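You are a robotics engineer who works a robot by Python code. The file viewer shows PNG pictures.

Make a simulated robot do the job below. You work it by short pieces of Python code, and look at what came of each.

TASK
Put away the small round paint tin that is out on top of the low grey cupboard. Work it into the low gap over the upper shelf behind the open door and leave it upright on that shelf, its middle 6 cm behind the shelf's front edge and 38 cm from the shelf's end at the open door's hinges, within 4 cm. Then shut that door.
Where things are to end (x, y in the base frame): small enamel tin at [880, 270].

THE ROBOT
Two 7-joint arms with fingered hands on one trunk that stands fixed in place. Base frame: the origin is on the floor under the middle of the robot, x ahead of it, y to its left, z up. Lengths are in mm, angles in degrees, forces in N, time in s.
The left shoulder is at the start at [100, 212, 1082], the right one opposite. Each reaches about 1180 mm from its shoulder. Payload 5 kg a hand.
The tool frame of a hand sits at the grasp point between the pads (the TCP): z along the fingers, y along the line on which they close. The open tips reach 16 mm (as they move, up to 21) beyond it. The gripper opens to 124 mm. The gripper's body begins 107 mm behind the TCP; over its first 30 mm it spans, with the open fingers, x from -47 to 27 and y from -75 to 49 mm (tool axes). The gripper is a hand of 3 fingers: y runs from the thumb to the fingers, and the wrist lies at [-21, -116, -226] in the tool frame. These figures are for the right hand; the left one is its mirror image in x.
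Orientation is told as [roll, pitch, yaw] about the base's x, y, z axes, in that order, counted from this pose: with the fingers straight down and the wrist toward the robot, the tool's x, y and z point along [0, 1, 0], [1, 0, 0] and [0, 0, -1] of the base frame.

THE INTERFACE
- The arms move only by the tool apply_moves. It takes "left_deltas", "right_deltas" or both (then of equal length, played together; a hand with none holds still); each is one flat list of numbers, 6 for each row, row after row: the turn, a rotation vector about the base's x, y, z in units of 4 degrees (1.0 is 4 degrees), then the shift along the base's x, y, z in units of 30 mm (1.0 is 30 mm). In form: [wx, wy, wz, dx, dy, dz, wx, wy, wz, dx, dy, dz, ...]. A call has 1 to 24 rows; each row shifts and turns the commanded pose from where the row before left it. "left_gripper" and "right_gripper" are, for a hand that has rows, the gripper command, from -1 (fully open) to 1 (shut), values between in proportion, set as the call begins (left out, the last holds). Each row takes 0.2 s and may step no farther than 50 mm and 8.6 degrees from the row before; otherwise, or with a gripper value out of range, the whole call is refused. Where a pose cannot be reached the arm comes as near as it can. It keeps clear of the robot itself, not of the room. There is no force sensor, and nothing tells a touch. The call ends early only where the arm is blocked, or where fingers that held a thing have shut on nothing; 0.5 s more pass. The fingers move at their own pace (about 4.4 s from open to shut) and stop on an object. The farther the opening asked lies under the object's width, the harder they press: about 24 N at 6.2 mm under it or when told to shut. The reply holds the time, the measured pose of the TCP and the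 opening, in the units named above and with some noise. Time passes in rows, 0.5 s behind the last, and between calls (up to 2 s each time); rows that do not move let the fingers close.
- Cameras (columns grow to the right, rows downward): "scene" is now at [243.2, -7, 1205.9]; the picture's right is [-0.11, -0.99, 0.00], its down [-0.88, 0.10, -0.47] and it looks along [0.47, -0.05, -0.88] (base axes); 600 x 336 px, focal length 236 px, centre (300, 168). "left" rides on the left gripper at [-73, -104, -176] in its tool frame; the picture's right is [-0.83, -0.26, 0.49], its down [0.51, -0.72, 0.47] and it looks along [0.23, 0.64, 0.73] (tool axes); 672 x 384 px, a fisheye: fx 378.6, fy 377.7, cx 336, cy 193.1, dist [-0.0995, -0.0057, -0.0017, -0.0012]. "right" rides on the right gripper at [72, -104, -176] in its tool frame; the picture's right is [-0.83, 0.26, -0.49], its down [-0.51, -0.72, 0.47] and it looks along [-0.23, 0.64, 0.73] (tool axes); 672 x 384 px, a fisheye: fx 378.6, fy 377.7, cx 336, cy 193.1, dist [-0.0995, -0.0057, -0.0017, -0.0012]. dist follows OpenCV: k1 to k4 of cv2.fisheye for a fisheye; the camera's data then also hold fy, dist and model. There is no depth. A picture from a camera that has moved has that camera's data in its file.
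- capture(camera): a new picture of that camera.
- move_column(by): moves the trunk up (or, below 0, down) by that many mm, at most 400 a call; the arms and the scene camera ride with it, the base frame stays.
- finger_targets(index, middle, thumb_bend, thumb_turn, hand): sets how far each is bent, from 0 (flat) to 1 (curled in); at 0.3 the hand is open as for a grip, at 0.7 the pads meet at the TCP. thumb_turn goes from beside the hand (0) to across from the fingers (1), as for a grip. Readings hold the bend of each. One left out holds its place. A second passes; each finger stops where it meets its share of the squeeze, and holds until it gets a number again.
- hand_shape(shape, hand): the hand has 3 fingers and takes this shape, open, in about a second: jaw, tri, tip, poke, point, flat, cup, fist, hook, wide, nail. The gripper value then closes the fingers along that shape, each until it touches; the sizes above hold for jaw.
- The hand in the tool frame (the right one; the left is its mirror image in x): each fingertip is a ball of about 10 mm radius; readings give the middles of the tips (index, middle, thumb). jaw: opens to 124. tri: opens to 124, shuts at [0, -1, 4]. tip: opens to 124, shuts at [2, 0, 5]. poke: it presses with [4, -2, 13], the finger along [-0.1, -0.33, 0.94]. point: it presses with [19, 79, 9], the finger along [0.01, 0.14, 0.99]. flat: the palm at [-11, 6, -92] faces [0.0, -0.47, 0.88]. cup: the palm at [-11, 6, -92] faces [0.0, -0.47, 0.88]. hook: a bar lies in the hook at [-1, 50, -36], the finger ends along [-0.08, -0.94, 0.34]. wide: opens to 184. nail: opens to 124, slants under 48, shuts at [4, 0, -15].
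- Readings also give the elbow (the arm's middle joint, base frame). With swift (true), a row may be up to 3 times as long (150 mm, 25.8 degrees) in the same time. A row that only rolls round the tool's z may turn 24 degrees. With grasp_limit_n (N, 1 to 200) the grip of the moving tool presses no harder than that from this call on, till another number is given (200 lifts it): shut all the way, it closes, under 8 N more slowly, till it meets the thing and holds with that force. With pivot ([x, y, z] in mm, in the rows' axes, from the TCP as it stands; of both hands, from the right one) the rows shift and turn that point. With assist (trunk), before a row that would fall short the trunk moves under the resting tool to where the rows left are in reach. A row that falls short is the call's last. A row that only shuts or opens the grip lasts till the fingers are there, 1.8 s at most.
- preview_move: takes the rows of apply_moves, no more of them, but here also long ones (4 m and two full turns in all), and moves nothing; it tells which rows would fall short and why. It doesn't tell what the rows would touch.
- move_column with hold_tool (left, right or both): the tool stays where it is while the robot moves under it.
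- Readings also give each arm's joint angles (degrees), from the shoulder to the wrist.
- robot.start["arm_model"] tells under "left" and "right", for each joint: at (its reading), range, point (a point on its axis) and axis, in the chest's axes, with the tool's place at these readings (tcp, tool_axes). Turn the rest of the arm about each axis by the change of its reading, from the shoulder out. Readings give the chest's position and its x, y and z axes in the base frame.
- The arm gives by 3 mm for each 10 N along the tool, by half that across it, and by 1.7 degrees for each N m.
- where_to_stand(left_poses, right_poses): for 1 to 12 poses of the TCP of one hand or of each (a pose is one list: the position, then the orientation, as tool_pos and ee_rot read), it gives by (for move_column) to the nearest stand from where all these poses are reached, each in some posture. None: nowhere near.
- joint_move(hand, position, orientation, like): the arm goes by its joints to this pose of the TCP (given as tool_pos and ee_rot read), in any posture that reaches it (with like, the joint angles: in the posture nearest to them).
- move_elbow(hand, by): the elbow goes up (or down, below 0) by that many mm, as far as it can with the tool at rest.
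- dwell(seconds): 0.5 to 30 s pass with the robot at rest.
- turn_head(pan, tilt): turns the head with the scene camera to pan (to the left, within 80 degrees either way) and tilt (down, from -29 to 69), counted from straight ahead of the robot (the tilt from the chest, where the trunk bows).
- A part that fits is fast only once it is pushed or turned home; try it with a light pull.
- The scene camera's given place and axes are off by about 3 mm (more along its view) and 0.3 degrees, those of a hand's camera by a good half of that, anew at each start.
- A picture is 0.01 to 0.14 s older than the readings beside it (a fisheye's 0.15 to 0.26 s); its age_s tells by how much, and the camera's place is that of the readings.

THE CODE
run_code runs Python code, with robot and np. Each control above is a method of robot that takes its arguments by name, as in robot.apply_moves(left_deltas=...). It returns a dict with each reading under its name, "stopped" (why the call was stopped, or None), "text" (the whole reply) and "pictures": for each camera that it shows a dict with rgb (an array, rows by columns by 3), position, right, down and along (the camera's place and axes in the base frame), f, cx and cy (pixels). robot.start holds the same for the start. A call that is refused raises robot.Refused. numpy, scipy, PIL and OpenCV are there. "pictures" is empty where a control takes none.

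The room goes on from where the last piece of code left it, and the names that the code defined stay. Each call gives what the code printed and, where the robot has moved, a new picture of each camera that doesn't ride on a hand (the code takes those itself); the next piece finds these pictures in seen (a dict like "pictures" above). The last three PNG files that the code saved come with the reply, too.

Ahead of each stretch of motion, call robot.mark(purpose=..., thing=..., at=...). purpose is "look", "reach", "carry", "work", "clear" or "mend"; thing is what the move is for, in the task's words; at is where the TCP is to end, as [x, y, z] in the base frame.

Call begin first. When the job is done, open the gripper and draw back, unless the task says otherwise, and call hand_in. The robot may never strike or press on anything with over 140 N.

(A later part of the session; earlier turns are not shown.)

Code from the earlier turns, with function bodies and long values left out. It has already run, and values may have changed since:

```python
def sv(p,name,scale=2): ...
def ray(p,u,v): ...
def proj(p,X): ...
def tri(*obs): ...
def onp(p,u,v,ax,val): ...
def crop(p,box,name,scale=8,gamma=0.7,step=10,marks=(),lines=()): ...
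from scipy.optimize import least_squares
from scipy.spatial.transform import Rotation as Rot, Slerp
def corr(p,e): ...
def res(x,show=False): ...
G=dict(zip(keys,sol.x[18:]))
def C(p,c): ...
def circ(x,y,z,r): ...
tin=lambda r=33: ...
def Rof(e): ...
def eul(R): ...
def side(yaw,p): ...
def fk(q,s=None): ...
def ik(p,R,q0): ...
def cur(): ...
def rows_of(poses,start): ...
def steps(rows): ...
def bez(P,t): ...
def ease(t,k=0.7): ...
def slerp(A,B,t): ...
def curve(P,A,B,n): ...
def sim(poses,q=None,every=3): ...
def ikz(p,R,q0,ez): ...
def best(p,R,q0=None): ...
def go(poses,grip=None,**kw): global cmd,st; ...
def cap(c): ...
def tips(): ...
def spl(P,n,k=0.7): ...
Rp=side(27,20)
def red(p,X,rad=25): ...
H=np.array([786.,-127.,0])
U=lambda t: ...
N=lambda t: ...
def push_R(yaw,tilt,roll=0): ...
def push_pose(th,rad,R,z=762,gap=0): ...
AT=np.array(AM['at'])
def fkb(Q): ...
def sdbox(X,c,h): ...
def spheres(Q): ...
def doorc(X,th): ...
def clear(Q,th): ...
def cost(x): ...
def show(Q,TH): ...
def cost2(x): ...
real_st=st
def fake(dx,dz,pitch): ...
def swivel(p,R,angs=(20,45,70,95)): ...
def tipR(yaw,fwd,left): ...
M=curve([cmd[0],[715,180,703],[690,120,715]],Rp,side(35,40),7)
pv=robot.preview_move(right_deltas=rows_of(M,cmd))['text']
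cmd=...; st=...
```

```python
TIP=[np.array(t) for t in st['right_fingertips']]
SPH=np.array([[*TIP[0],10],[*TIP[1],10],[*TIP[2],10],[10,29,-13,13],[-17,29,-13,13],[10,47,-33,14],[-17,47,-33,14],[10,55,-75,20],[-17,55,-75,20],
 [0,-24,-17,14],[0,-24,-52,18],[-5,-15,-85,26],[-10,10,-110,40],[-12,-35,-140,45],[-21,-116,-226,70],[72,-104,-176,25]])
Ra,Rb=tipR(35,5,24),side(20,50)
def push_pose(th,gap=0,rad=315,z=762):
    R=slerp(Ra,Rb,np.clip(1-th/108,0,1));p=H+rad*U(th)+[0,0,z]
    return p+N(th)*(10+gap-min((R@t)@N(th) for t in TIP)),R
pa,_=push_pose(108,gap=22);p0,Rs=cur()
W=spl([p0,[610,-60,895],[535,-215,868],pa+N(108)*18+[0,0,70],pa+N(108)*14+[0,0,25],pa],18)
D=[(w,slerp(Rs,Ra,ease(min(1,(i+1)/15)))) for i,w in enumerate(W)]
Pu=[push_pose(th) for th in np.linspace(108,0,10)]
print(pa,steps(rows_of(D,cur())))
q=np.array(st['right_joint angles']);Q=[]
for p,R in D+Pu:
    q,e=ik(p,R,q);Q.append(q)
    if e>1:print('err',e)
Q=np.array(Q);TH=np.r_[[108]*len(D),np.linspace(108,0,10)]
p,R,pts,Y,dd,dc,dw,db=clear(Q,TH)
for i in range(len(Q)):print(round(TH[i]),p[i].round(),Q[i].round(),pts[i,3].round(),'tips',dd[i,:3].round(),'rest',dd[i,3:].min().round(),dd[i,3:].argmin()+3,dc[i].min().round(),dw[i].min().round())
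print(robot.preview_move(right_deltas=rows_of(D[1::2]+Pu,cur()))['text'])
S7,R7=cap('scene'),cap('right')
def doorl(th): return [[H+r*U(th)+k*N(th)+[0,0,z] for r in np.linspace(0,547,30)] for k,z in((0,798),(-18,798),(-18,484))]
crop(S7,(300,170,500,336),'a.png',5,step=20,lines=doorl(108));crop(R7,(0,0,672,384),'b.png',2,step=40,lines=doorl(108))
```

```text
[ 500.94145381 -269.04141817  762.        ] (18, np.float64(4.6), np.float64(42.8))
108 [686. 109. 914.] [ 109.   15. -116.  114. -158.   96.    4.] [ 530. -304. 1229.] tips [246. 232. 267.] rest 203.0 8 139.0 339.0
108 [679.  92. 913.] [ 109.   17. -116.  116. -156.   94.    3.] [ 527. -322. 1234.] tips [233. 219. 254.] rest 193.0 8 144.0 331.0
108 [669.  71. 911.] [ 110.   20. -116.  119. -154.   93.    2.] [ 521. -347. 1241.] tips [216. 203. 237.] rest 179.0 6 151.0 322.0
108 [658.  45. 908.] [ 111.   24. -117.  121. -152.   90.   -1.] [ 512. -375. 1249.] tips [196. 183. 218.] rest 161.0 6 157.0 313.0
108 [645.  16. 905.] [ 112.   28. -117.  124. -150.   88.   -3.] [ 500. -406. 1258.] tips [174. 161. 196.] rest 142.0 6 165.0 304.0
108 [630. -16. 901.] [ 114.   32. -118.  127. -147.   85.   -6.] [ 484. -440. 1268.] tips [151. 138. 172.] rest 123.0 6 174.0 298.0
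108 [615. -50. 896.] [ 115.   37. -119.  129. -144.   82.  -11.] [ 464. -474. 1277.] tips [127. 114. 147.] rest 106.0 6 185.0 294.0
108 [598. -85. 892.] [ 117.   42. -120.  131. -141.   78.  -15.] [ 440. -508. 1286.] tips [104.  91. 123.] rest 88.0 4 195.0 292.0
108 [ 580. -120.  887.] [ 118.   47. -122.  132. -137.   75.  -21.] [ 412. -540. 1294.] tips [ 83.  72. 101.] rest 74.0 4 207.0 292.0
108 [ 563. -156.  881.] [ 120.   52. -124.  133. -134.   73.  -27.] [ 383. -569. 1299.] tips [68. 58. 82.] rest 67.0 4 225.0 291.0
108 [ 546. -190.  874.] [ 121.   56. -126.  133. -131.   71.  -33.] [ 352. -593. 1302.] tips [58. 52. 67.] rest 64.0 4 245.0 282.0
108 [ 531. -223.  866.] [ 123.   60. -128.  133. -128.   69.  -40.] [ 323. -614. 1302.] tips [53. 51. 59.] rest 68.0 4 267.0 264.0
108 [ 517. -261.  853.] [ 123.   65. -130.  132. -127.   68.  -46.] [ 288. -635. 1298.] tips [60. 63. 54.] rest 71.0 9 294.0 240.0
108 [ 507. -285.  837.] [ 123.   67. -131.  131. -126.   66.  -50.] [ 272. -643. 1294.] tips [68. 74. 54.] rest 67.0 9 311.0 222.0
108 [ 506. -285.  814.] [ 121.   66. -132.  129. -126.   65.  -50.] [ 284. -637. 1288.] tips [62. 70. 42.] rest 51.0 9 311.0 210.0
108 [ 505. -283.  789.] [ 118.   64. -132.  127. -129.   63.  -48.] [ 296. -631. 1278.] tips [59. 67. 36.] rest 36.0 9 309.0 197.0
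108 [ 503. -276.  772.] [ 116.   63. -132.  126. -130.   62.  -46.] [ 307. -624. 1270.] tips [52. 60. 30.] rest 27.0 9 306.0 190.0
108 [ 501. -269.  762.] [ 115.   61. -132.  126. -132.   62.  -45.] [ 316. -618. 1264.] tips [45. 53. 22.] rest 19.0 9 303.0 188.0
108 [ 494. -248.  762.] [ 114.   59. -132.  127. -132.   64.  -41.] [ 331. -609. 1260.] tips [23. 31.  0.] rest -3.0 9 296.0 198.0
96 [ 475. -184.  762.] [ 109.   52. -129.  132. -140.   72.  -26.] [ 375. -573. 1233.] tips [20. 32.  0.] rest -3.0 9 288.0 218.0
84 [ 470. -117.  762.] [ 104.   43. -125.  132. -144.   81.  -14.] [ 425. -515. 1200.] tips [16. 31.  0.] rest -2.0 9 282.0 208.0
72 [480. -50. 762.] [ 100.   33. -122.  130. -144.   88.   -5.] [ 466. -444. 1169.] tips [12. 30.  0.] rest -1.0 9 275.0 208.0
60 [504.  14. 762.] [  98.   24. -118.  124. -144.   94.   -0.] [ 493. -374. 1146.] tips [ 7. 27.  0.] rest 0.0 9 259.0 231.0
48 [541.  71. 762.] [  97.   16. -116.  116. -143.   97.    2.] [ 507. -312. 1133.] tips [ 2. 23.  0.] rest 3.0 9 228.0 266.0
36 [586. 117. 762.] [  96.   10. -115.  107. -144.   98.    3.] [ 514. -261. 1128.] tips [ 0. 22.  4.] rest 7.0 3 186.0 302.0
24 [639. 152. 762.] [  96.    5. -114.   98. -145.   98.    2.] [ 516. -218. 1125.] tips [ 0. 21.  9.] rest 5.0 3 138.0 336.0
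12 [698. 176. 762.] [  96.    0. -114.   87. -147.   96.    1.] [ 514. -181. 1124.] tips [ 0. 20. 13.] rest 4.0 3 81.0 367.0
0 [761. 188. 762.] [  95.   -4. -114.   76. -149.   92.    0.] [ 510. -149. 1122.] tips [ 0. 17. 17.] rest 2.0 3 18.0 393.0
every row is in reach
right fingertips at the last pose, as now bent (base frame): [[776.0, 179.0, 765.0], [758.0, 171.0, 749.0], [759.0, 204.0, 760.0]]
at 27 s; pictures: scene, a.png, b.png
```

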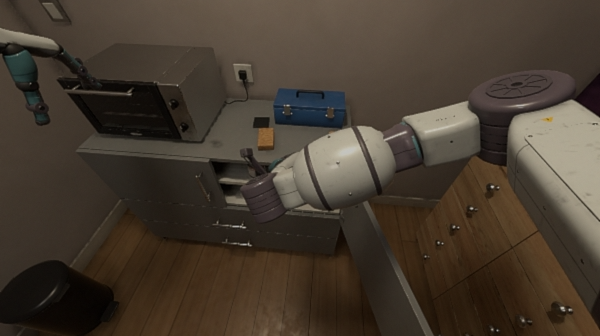

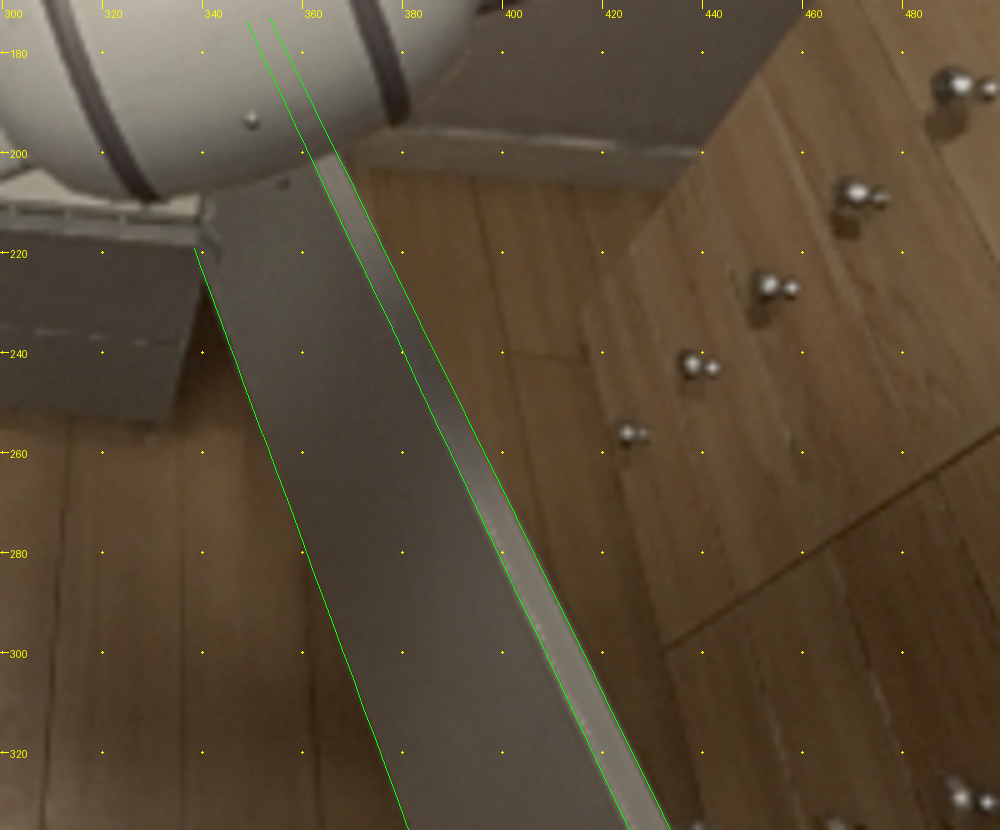

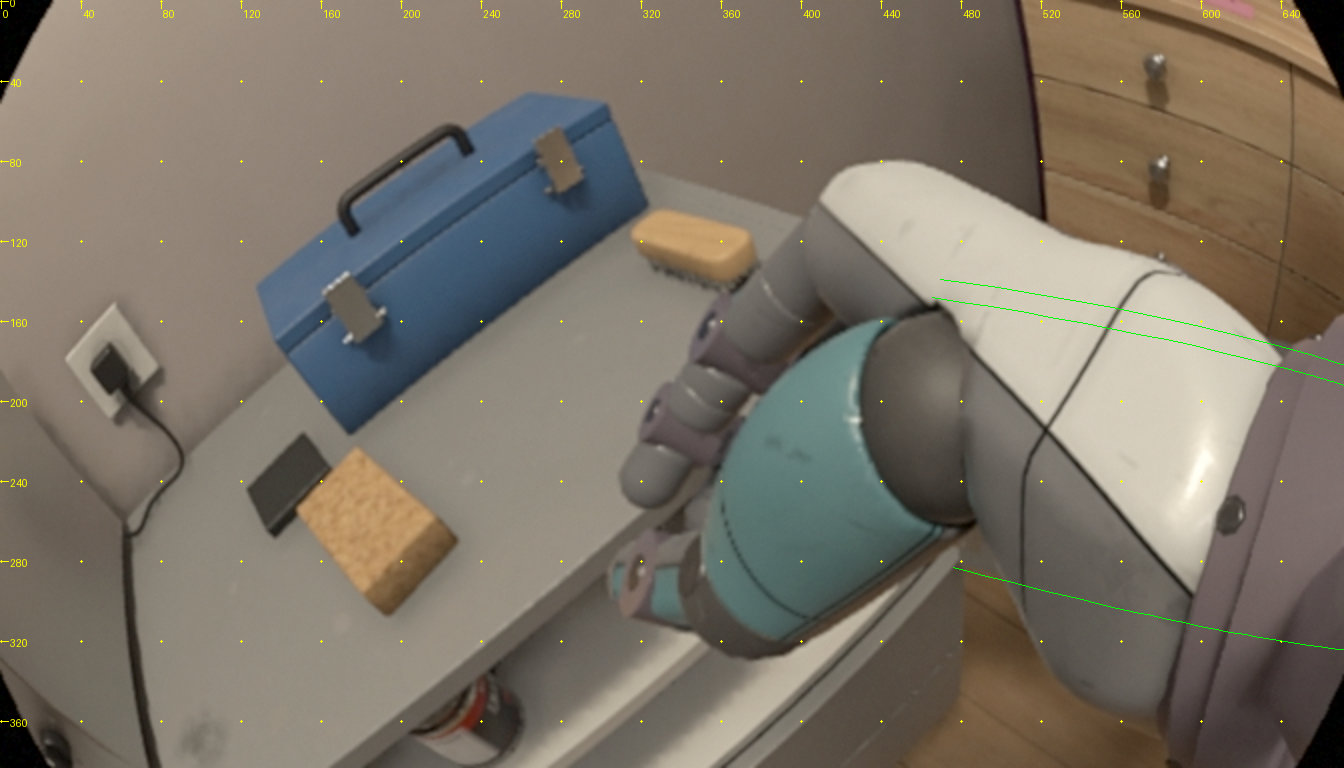

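```python
RAD=290
pa,_=push_pose(108,gap=20,rad=RAD);p0,Rs=cur()
W=spl([p0,[622,-55,895],[558,-207,868],pa+N(108)*18+[0,0,70],pa+N(108)*14+[0,0,25],pa],18)
D=[(w,slerp(Rs,Ra,ease(min(1,(i+1)/15)))) for i,w in enumerate(W)]
pv=robot.preview_move(right_deltas=rows_of(D[1::2]+[push_pose(th,rad=RAD) for th in np.linspace(108,0,10)],cur()))['text'];print(pv)
if pv.startswith('every row'):
    robot.mark(purpose='reach',thing='open door',at=[float(x) for x in pa])
    go(D)
    S8,R8=cap('scene'),cap('right')
    crop(S8,(250,150,500,336),'a.png',4,step=20,lines=doorl(108),marks=tips());crop(R8,(0,0,672,384),'b.png',2,step=40,lines=doorl(108))
```

```text
every row is in reach
right fingertips at the last pose, as now bent (base frame): [[776.0, 153.0, 766.0], [758.0, 146.0, 750.0], [759.0, 179.0, 761.0]]
rows (18, np.float64(4.6), np.float64(41.4))
t: 31.2
left_tool_pos: [606.3, 569.1, 1159.5]
right_tool_pos: [524.5, -260.9, 764.4]
right_ee_rot: [5.6, 23.9, -52.8]
right_grip_width: 10.0
right_shape: jaw
right_bend: [0.67, 0.67, 0.67, 1.0]
right_fingertips: [[9.1, 14.6, 4.9], [-15.9, 15.4, 5.3], [0.2, -15.4, 4.0]]
right_joint angles: [109.4, 61.1, -123.9, 123.3, -129.5, 64.8, -48.3]
right_elbow: [318.8, -613.7, 1242.7]
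right joints allow a turn about the tool's z of: [270.0, -90.0]
trunk travel left (down, up): [-471.0, 92.0]
chest position: [42.7, -0.4, 1288.1]
chest axes: [[0.918, 0.0001, -0.3965], [0.0, 1.0, 0.0002], [0.3965, -0.0002, 0.918]]
head pan, tilt: [5.9, 47.0]
stopped None aim [ 524.1 -259.4  762. ] [  5.5  23.9 -52.8]
at 31 s; pictures: scene, a.png, b.png
```

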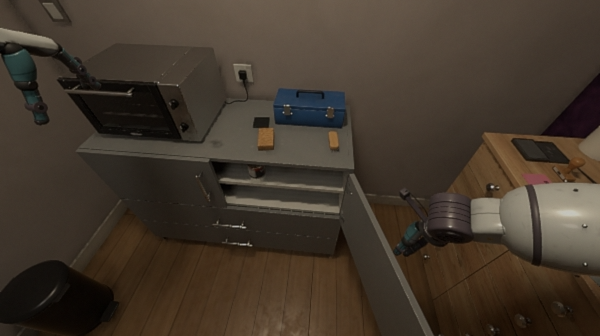

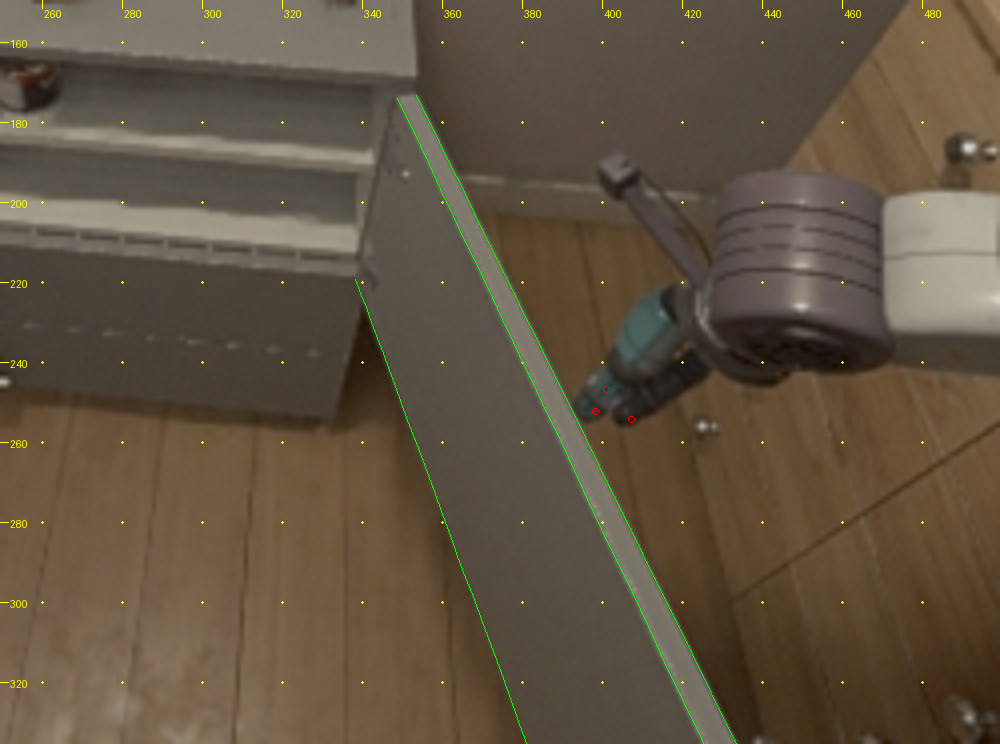

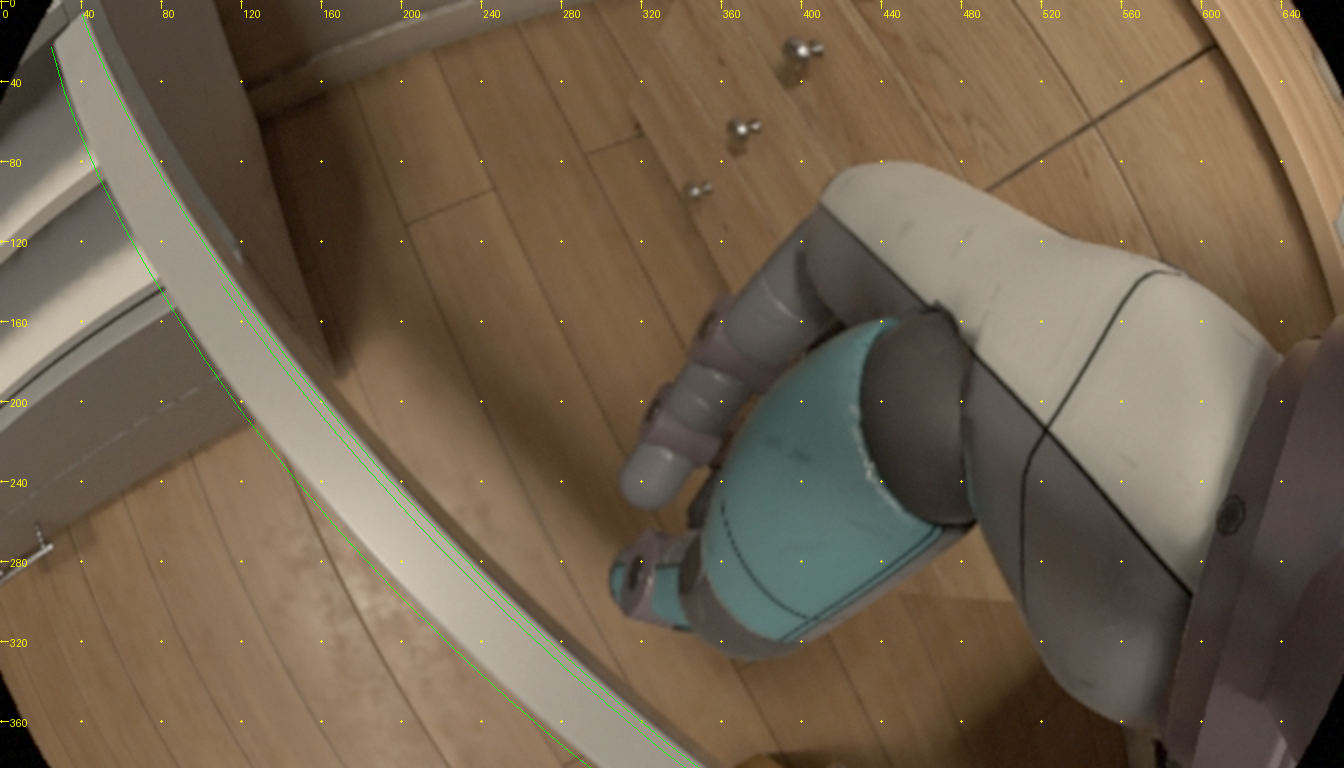

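```python
ths=[112+(7-112)*ease(i/24,0.7) for i in range(1,25)]
Pu=[push_pose(t,rad=RAD) for t in ths]
robot.mark(purpose='work',thing='open door',at=[float(x) for x in push_pose(0,rad=RAD)[0]])
go(Pu)
S9,R9,L9=cap('scene'),cap('right'),cap('left')
crop(L9,(380,0,672,260),'a.png',4,step=20,lines=doorl(7),marks=tips());crop(R9,(0,0,672,384),'b.png',2,step=40,lines=doorl(7))
```

```text
rows (24, np.float64(2.6), np.float64(31.0))
t: 36.4
left_tool_pos: [606.8, 569.2, 1159.1]
right_tool_pos: [728.1, 157.4, 762.9]
right_ee_rot: [37.6, 1.2, -68.6]
right_grip_width: 9.9
right_shape: jaw
right_bend: [0.67, 0.67, 0.67, 1.0]
right_fingertips: [[9.1, 14.6, 4.9], [-15.9, 15.4, 5.3], [-0.4, -15.4, 2.7]]
right_joint angles: [96.4, 1.4, -114.3, 85.1, -148.2, 94.3, 1.1]
right_elbow: [515.5, -190.4, 1123.6]
right joints allow a turn about the tool's z of: [260.0, -50.0]
trunk travel left (down, up): [-471.0, 92.0]
chest position: [43.4, -1.1, 1288.2]
chest axes: [[0.9176, -0.0001, -0.3974], [0.0, 1.0, -0.0001], [0.3974, 0.0001, 0.9176]]
head pan, tilt: [5.9, 47.0]
stopped None aim [727.3 158.  762. ] [ 37.6   1.2 -68.5]
at 36 s; pictures: scene, a.png, b.png
```

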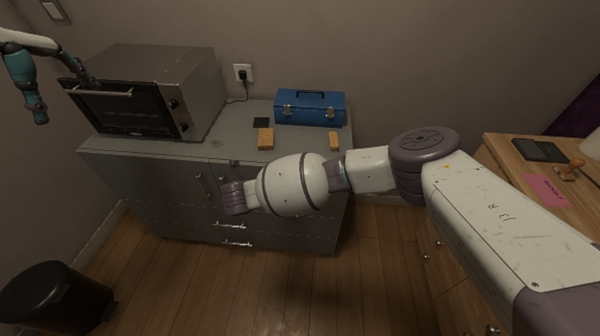

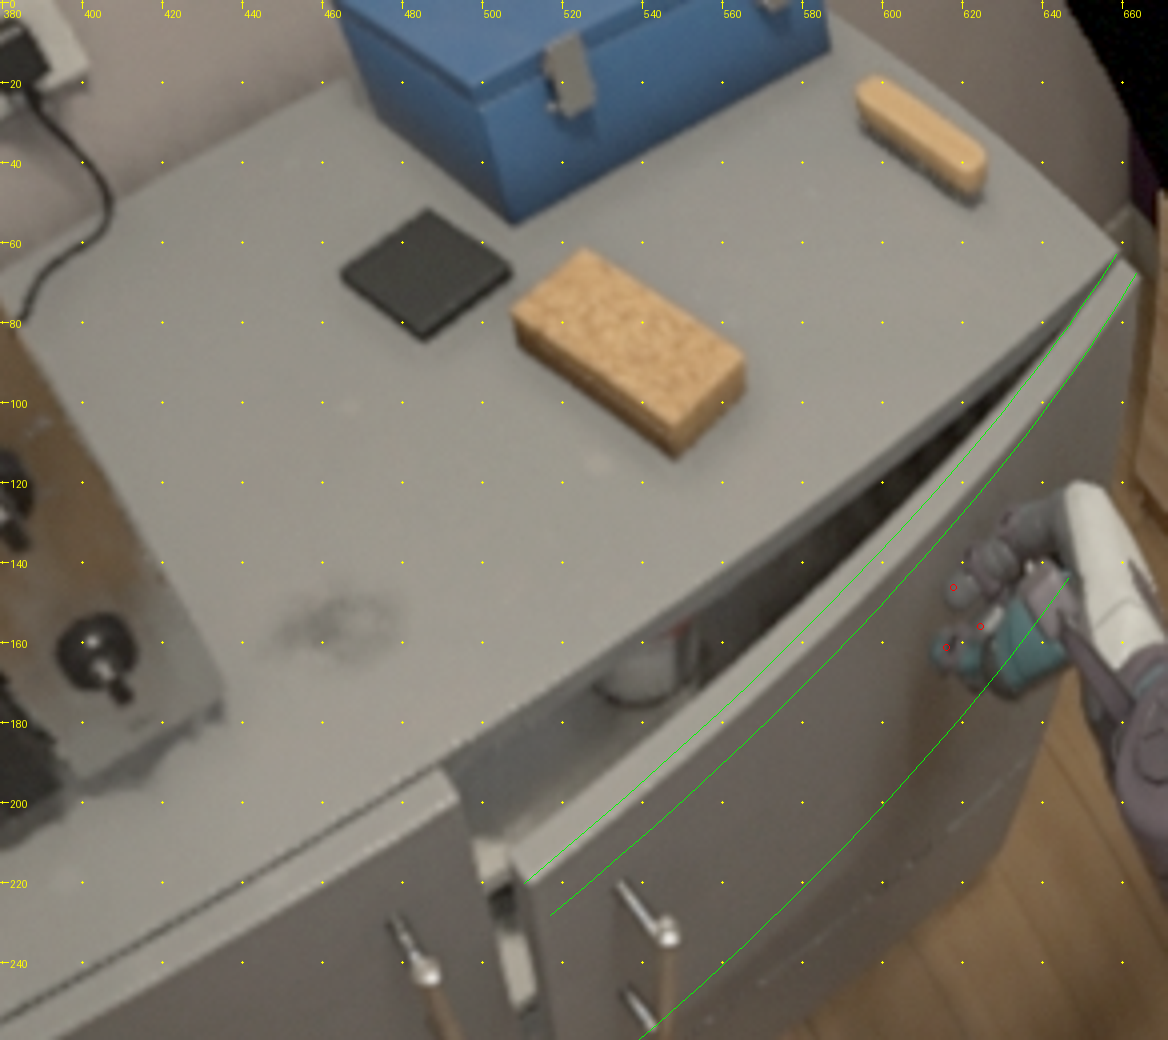

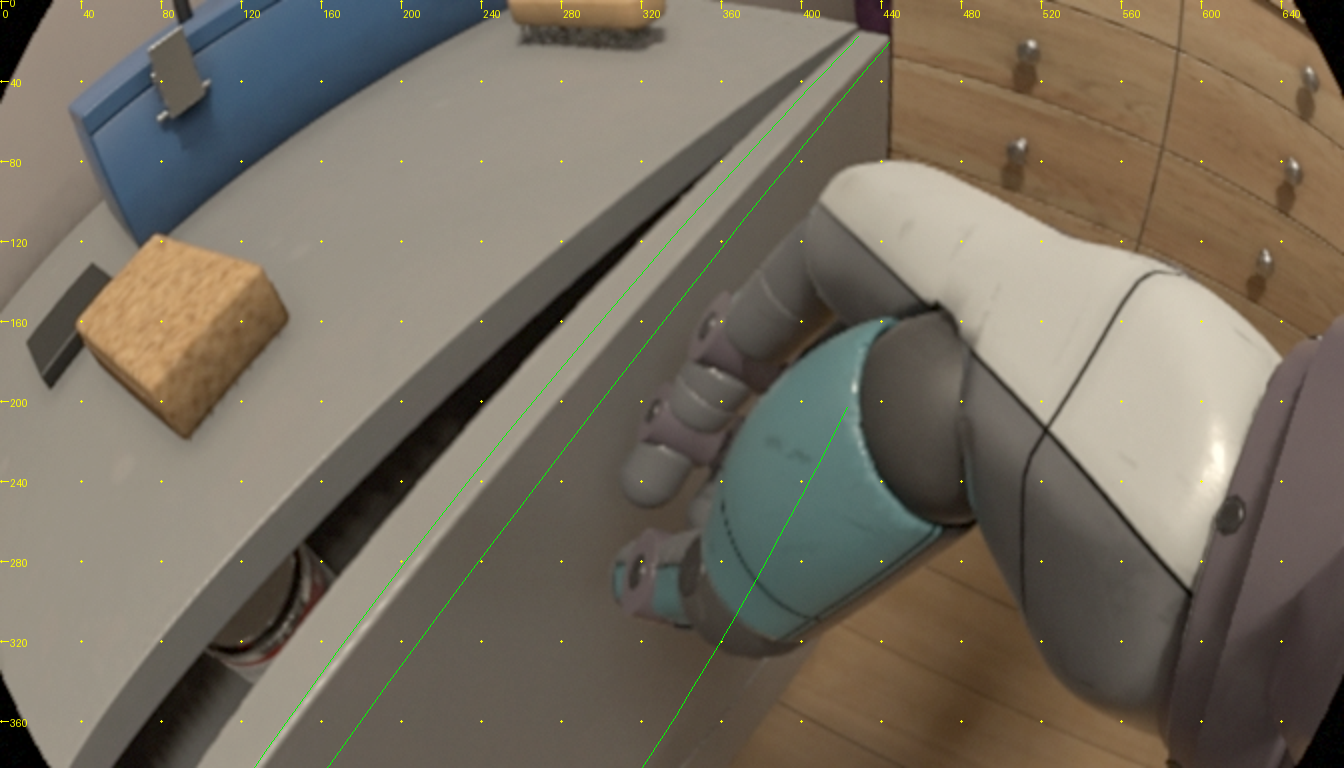

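```python
X=[onp(R9,u,v,2,798) for u,v in((128,383),(240,252),(340,131))]+[onp(L9,511,220,2,798)]
an=[np.degrees(np.arctan2(H[0]-x[0],x[1]-H[1])) for x in X];print(X,an)
th=np.mean(an[:3]);print([round((t-H)@N(th),1) for t in tips()])
for a,b in(((326,207),(622.5,138.5)),((353,164),(631.5,129.5)),((324,239),(619,147.5))):
    x,e=tri((R9,*a),(L9,*b));p,R=cur();print(x,e,'tool',(R.T@(x-p)).round(),'off door',round((x-H)@N(th),1))
crop(L9,(590,105,670,185),'a.png',11,step=10,marks=tips());crop(R9,(260,130,420,330),'b.png',5,step=20,marks=tips())
```

```text
[array([752.1, 292.7, 798. ]), array([756.5, 194.7, 798. ]), array([768. ,  91.6, 798. ]), array([737.3, 417.2, 798. ])] [np.float64(4.617868470022057), np.float64(5.239389433968692), np.float64(4.707239684587002), np.float64(5.113729342901007)]
[np.float64(19.7), np.float64(38.3), np.float64(36.7)]
[731.5 152.  805.7] [0.1, 0.1] tool [ 27.   5. -33.] off door 30.7
[724.8 133.7 824.6] [0.9, 0.9] tool [ 29.  20. -56.] off door 38.9
[733.4 157.  781.2] [0.6, 0.6] tool [ 15.   2. -12.] off door 28.4
at 36 s; pictures: a.png, b.png
```

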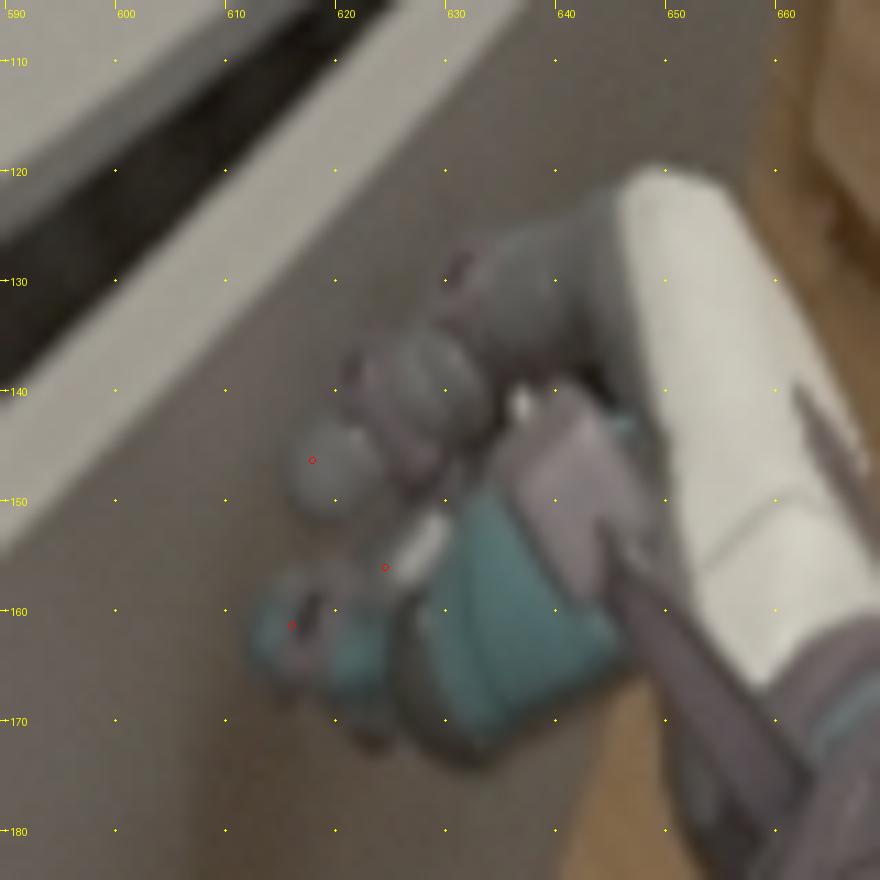

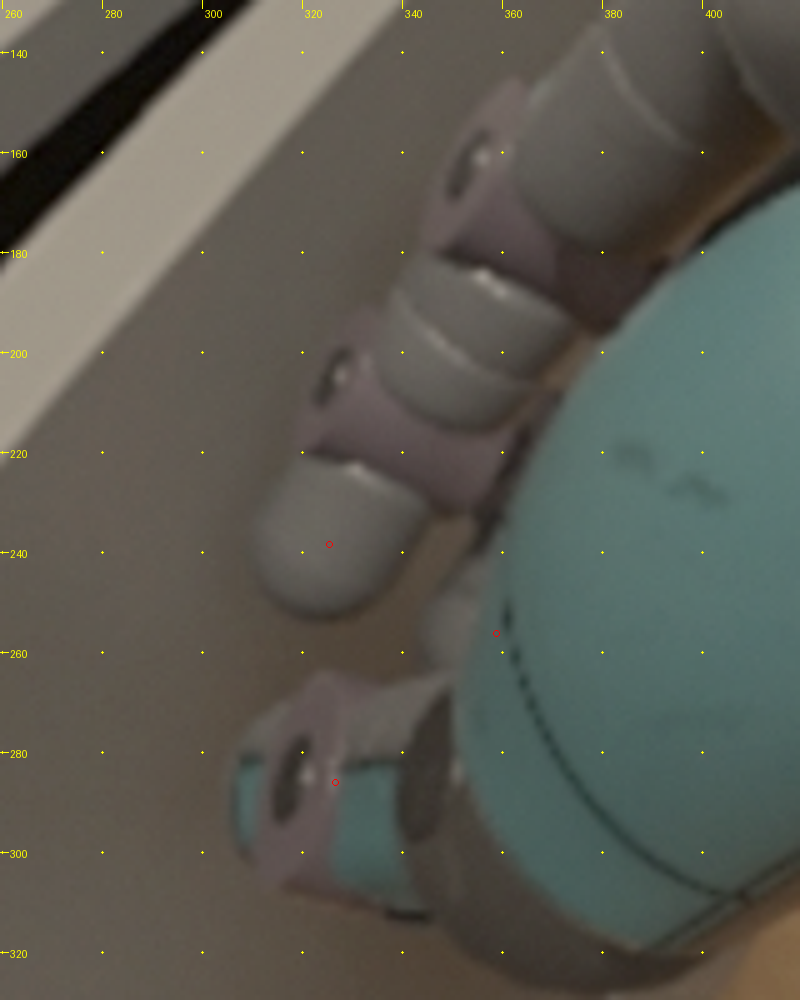

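```python
go([push_pose(t,rad=RAD) for t in (6,4.7,3.4,2.2,1.2,0.5,0,-0.3)])
S10,R10,L10=cap('scene'),cap('right'),cap('left')
print(np.round(tips(),1))
crop(L10,(380,0,672,260),'a.png',4,step=20);crop(R10,(0,0,672,384),'b.png',2,step=40,lines=doorl(0)[:2])
```

```text
rows (8, np.float64(0.6), np.float64(6.4))
t: 38.4
left_tool_pos: [606.3, 569.0, 1159.7]
right_tool_pos: [761.4, 161.5, 764.7]
right_ee_rot: [40.0, 0.0, -69.8]
right_grip_width: 9.9
right_shape: jaw
right_bend: [0.69, 0.67, 0.67, 1.0]
right_fingertips: [[8.2, 13.2, 3.9], [-15.9, 15.4, 5.3], [-0.4, -15.4, 2.7]]
right_joint angles: [96.2, -0.5, -114.5, 79.4, -149.3, 92.6, 0.7]
right_elbow: [513.2, -176.7, 1127.9]
right joints allow a turn about the tool's z of: [260.0, -50.0]
trunk travel left (down, up): [-471.0, 92.0]
chest position: [41.8, 0.1, 1288.1]
chest axes: [[0.9178, 0.0, -0.397], [0.0, 1.0, 0.0001], [0.397, -0.0001, 0.9178]]
head pan, tilt: [5.9, 47.0]
stopped None aim [763.  163.1 762. ] [ 40.   0. -70.]
[[774.2 152.1 767. ]
 [758.5 144.  750.4]
 [757.4 176.4 762.4]]
at 38 s; pictures: scene, a.png, b.png
```

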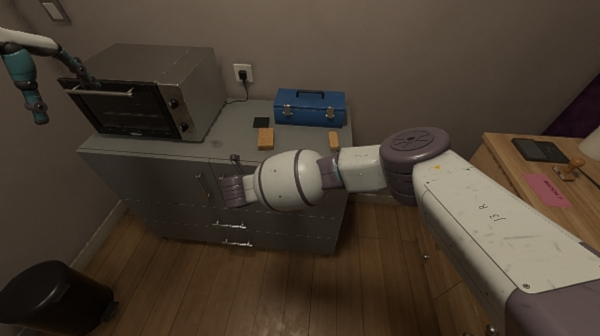

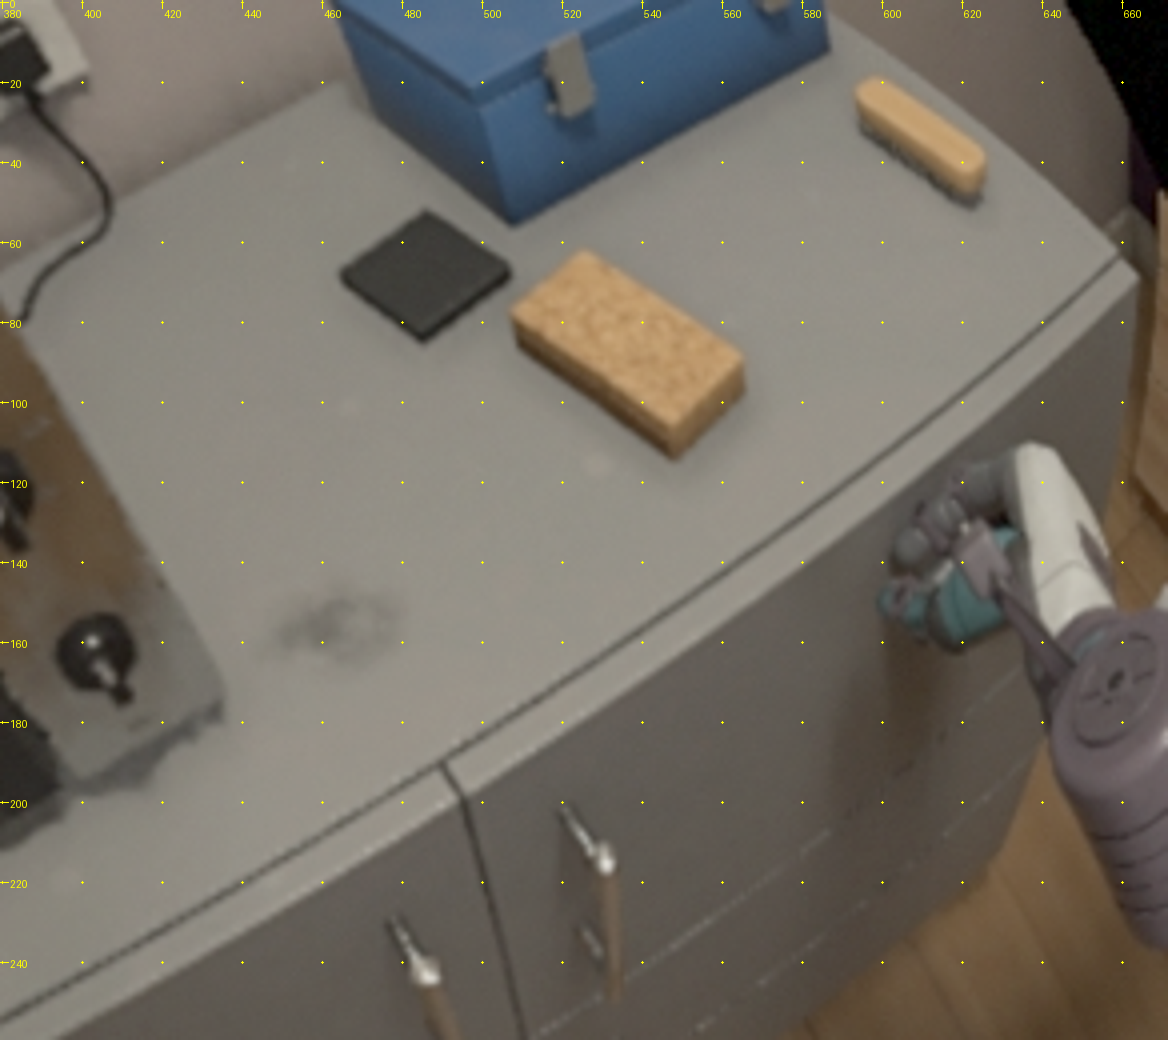

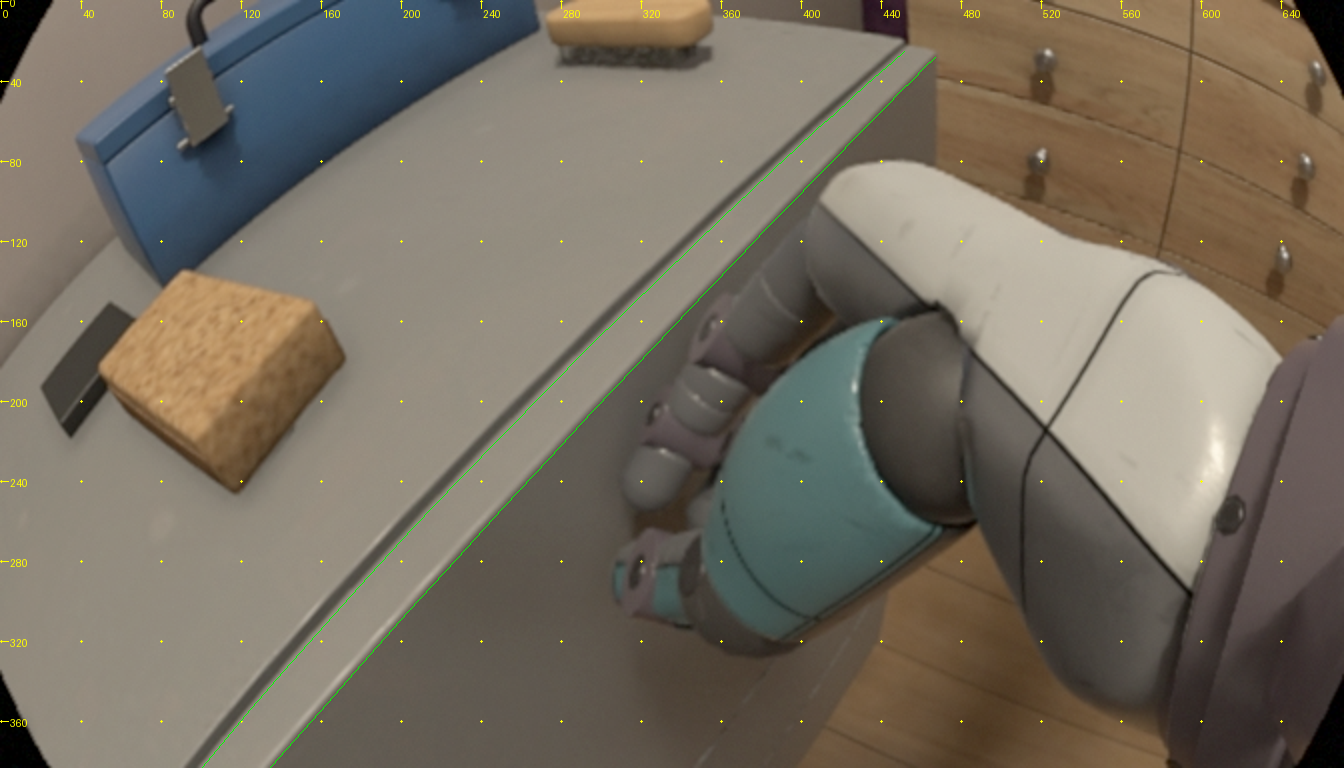

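```python
end=[640,40,870]
robot.mark(purpose='clear',thing='cupboard door',at=end)
go(curve([cmd[0],[680,150,780],end],cmd[1],side(25,55),12),-1.0)
S11,L11=cap('scene'),cap('left')
crop(L11,(380,0,672,260),'a.png',4,step=20);sv(S11,'scene.png',2.5)
print('cork',onp(L11,548,114,2,G['zt']),G['c2x'],G['c2y'])
```

```text
rows (12, np.float64(0.8), np.float64(24.7))
t: 41.4
left_tool_pos: [607.1, 568.7, 1158.6]
right_tool_pos: [640.4, 39.6, 872.7]
right_ee_rot: [35.1, -0.1, -65.0]
right_grip_width: 121.8
right_shape: jaw
right_bend: [0.3, 0.3, 0.32, 0.97]
right_fingertips: [[8.0, 70.6, 4.2], [-15.3, 71.5, 4.5], [0.1, -71.9, 1.6]]
right_joint angles: [111.4, 15.0, -119.9, 116.4, -140.6, 100.4, 7.8]
right_elbow: [531.1, -304.9, 1247.1]
right joints allow a turn about the tool's z of: [260.0, -50.0]
trunk travel left (down, up): [-471.0, 92.0]
chest position: [42.8, 1.0, 1288.2]
chest axes: [[0.9177, -0.0002, -0.3972], [0.0001, 1.0, -0.0003], [0.3972, 0.0003, 0.9177]]
head pan, tilt: [5.9, 47.0]
stopped None aim [640.  40. 870.] [ 35.   0. -65.]
cork [864.6 243.3 802.7] 864.6403463234786 243.91922109857248
at 41 s; pictures: scene, a.png, scene.png
```

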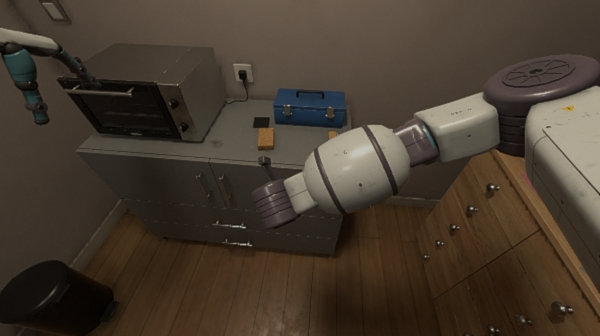

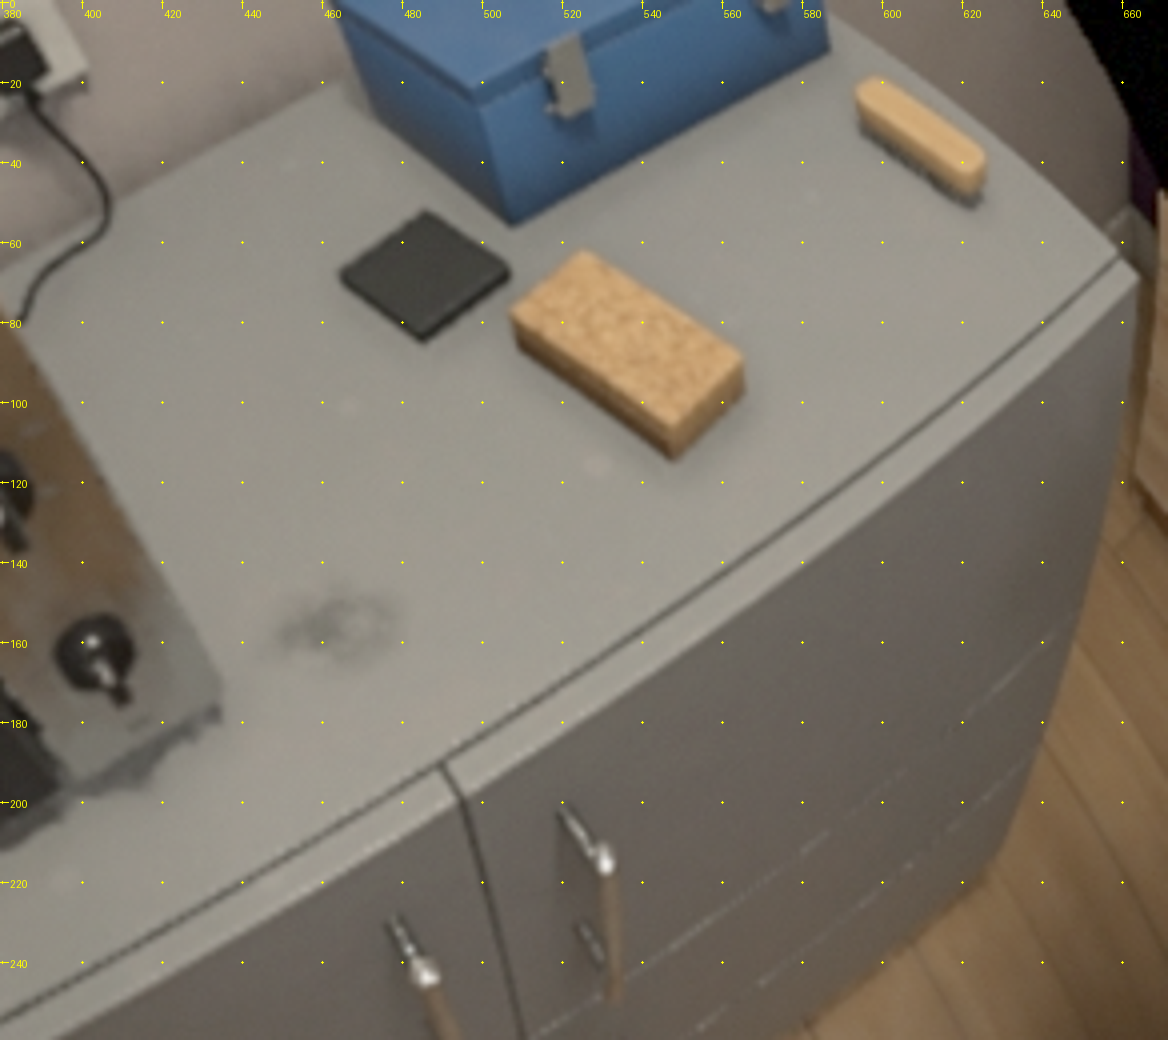

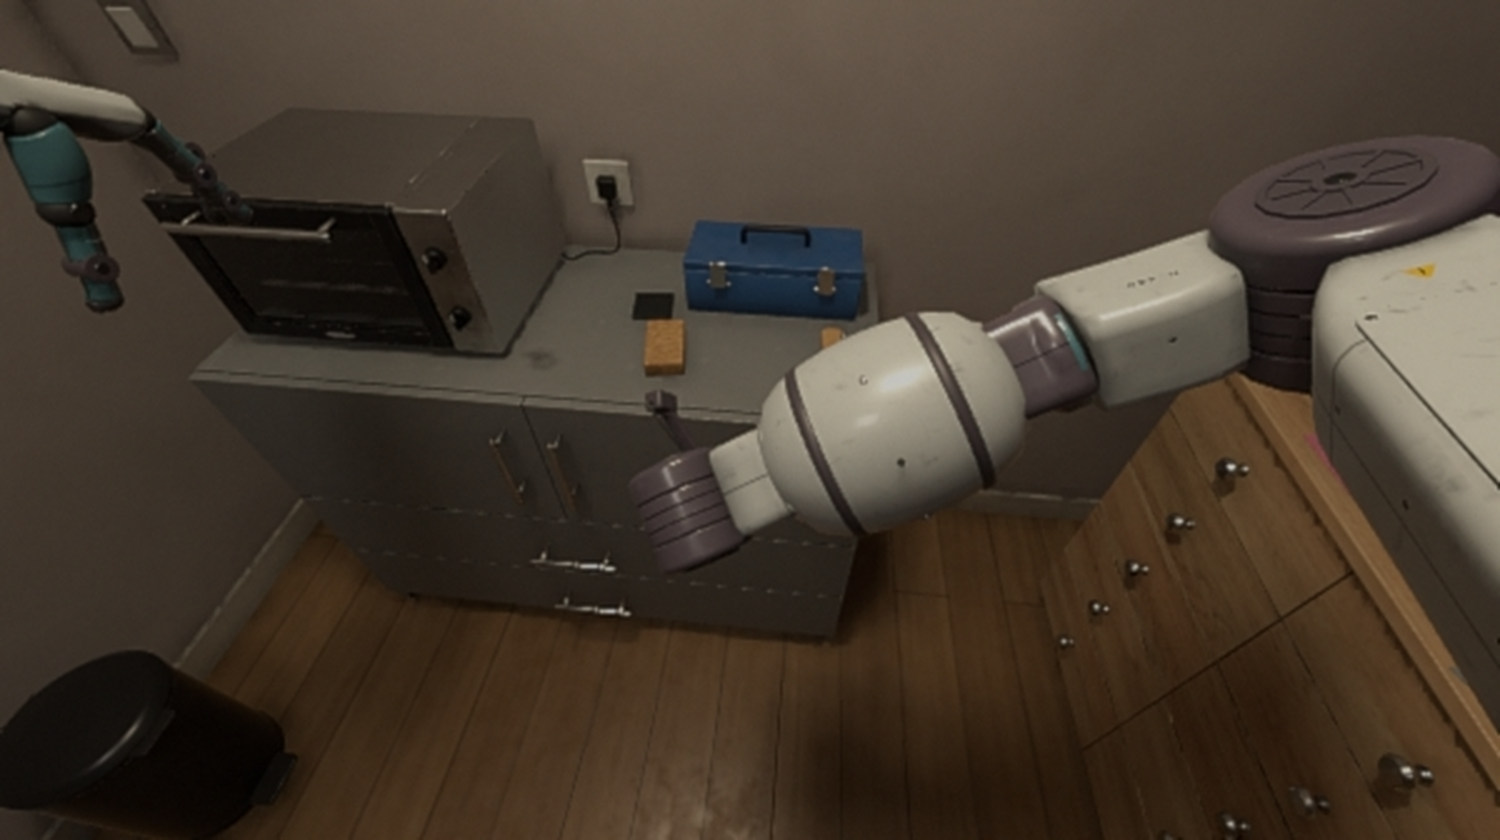

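Request:
hand_in()

```text
Handed in.
```

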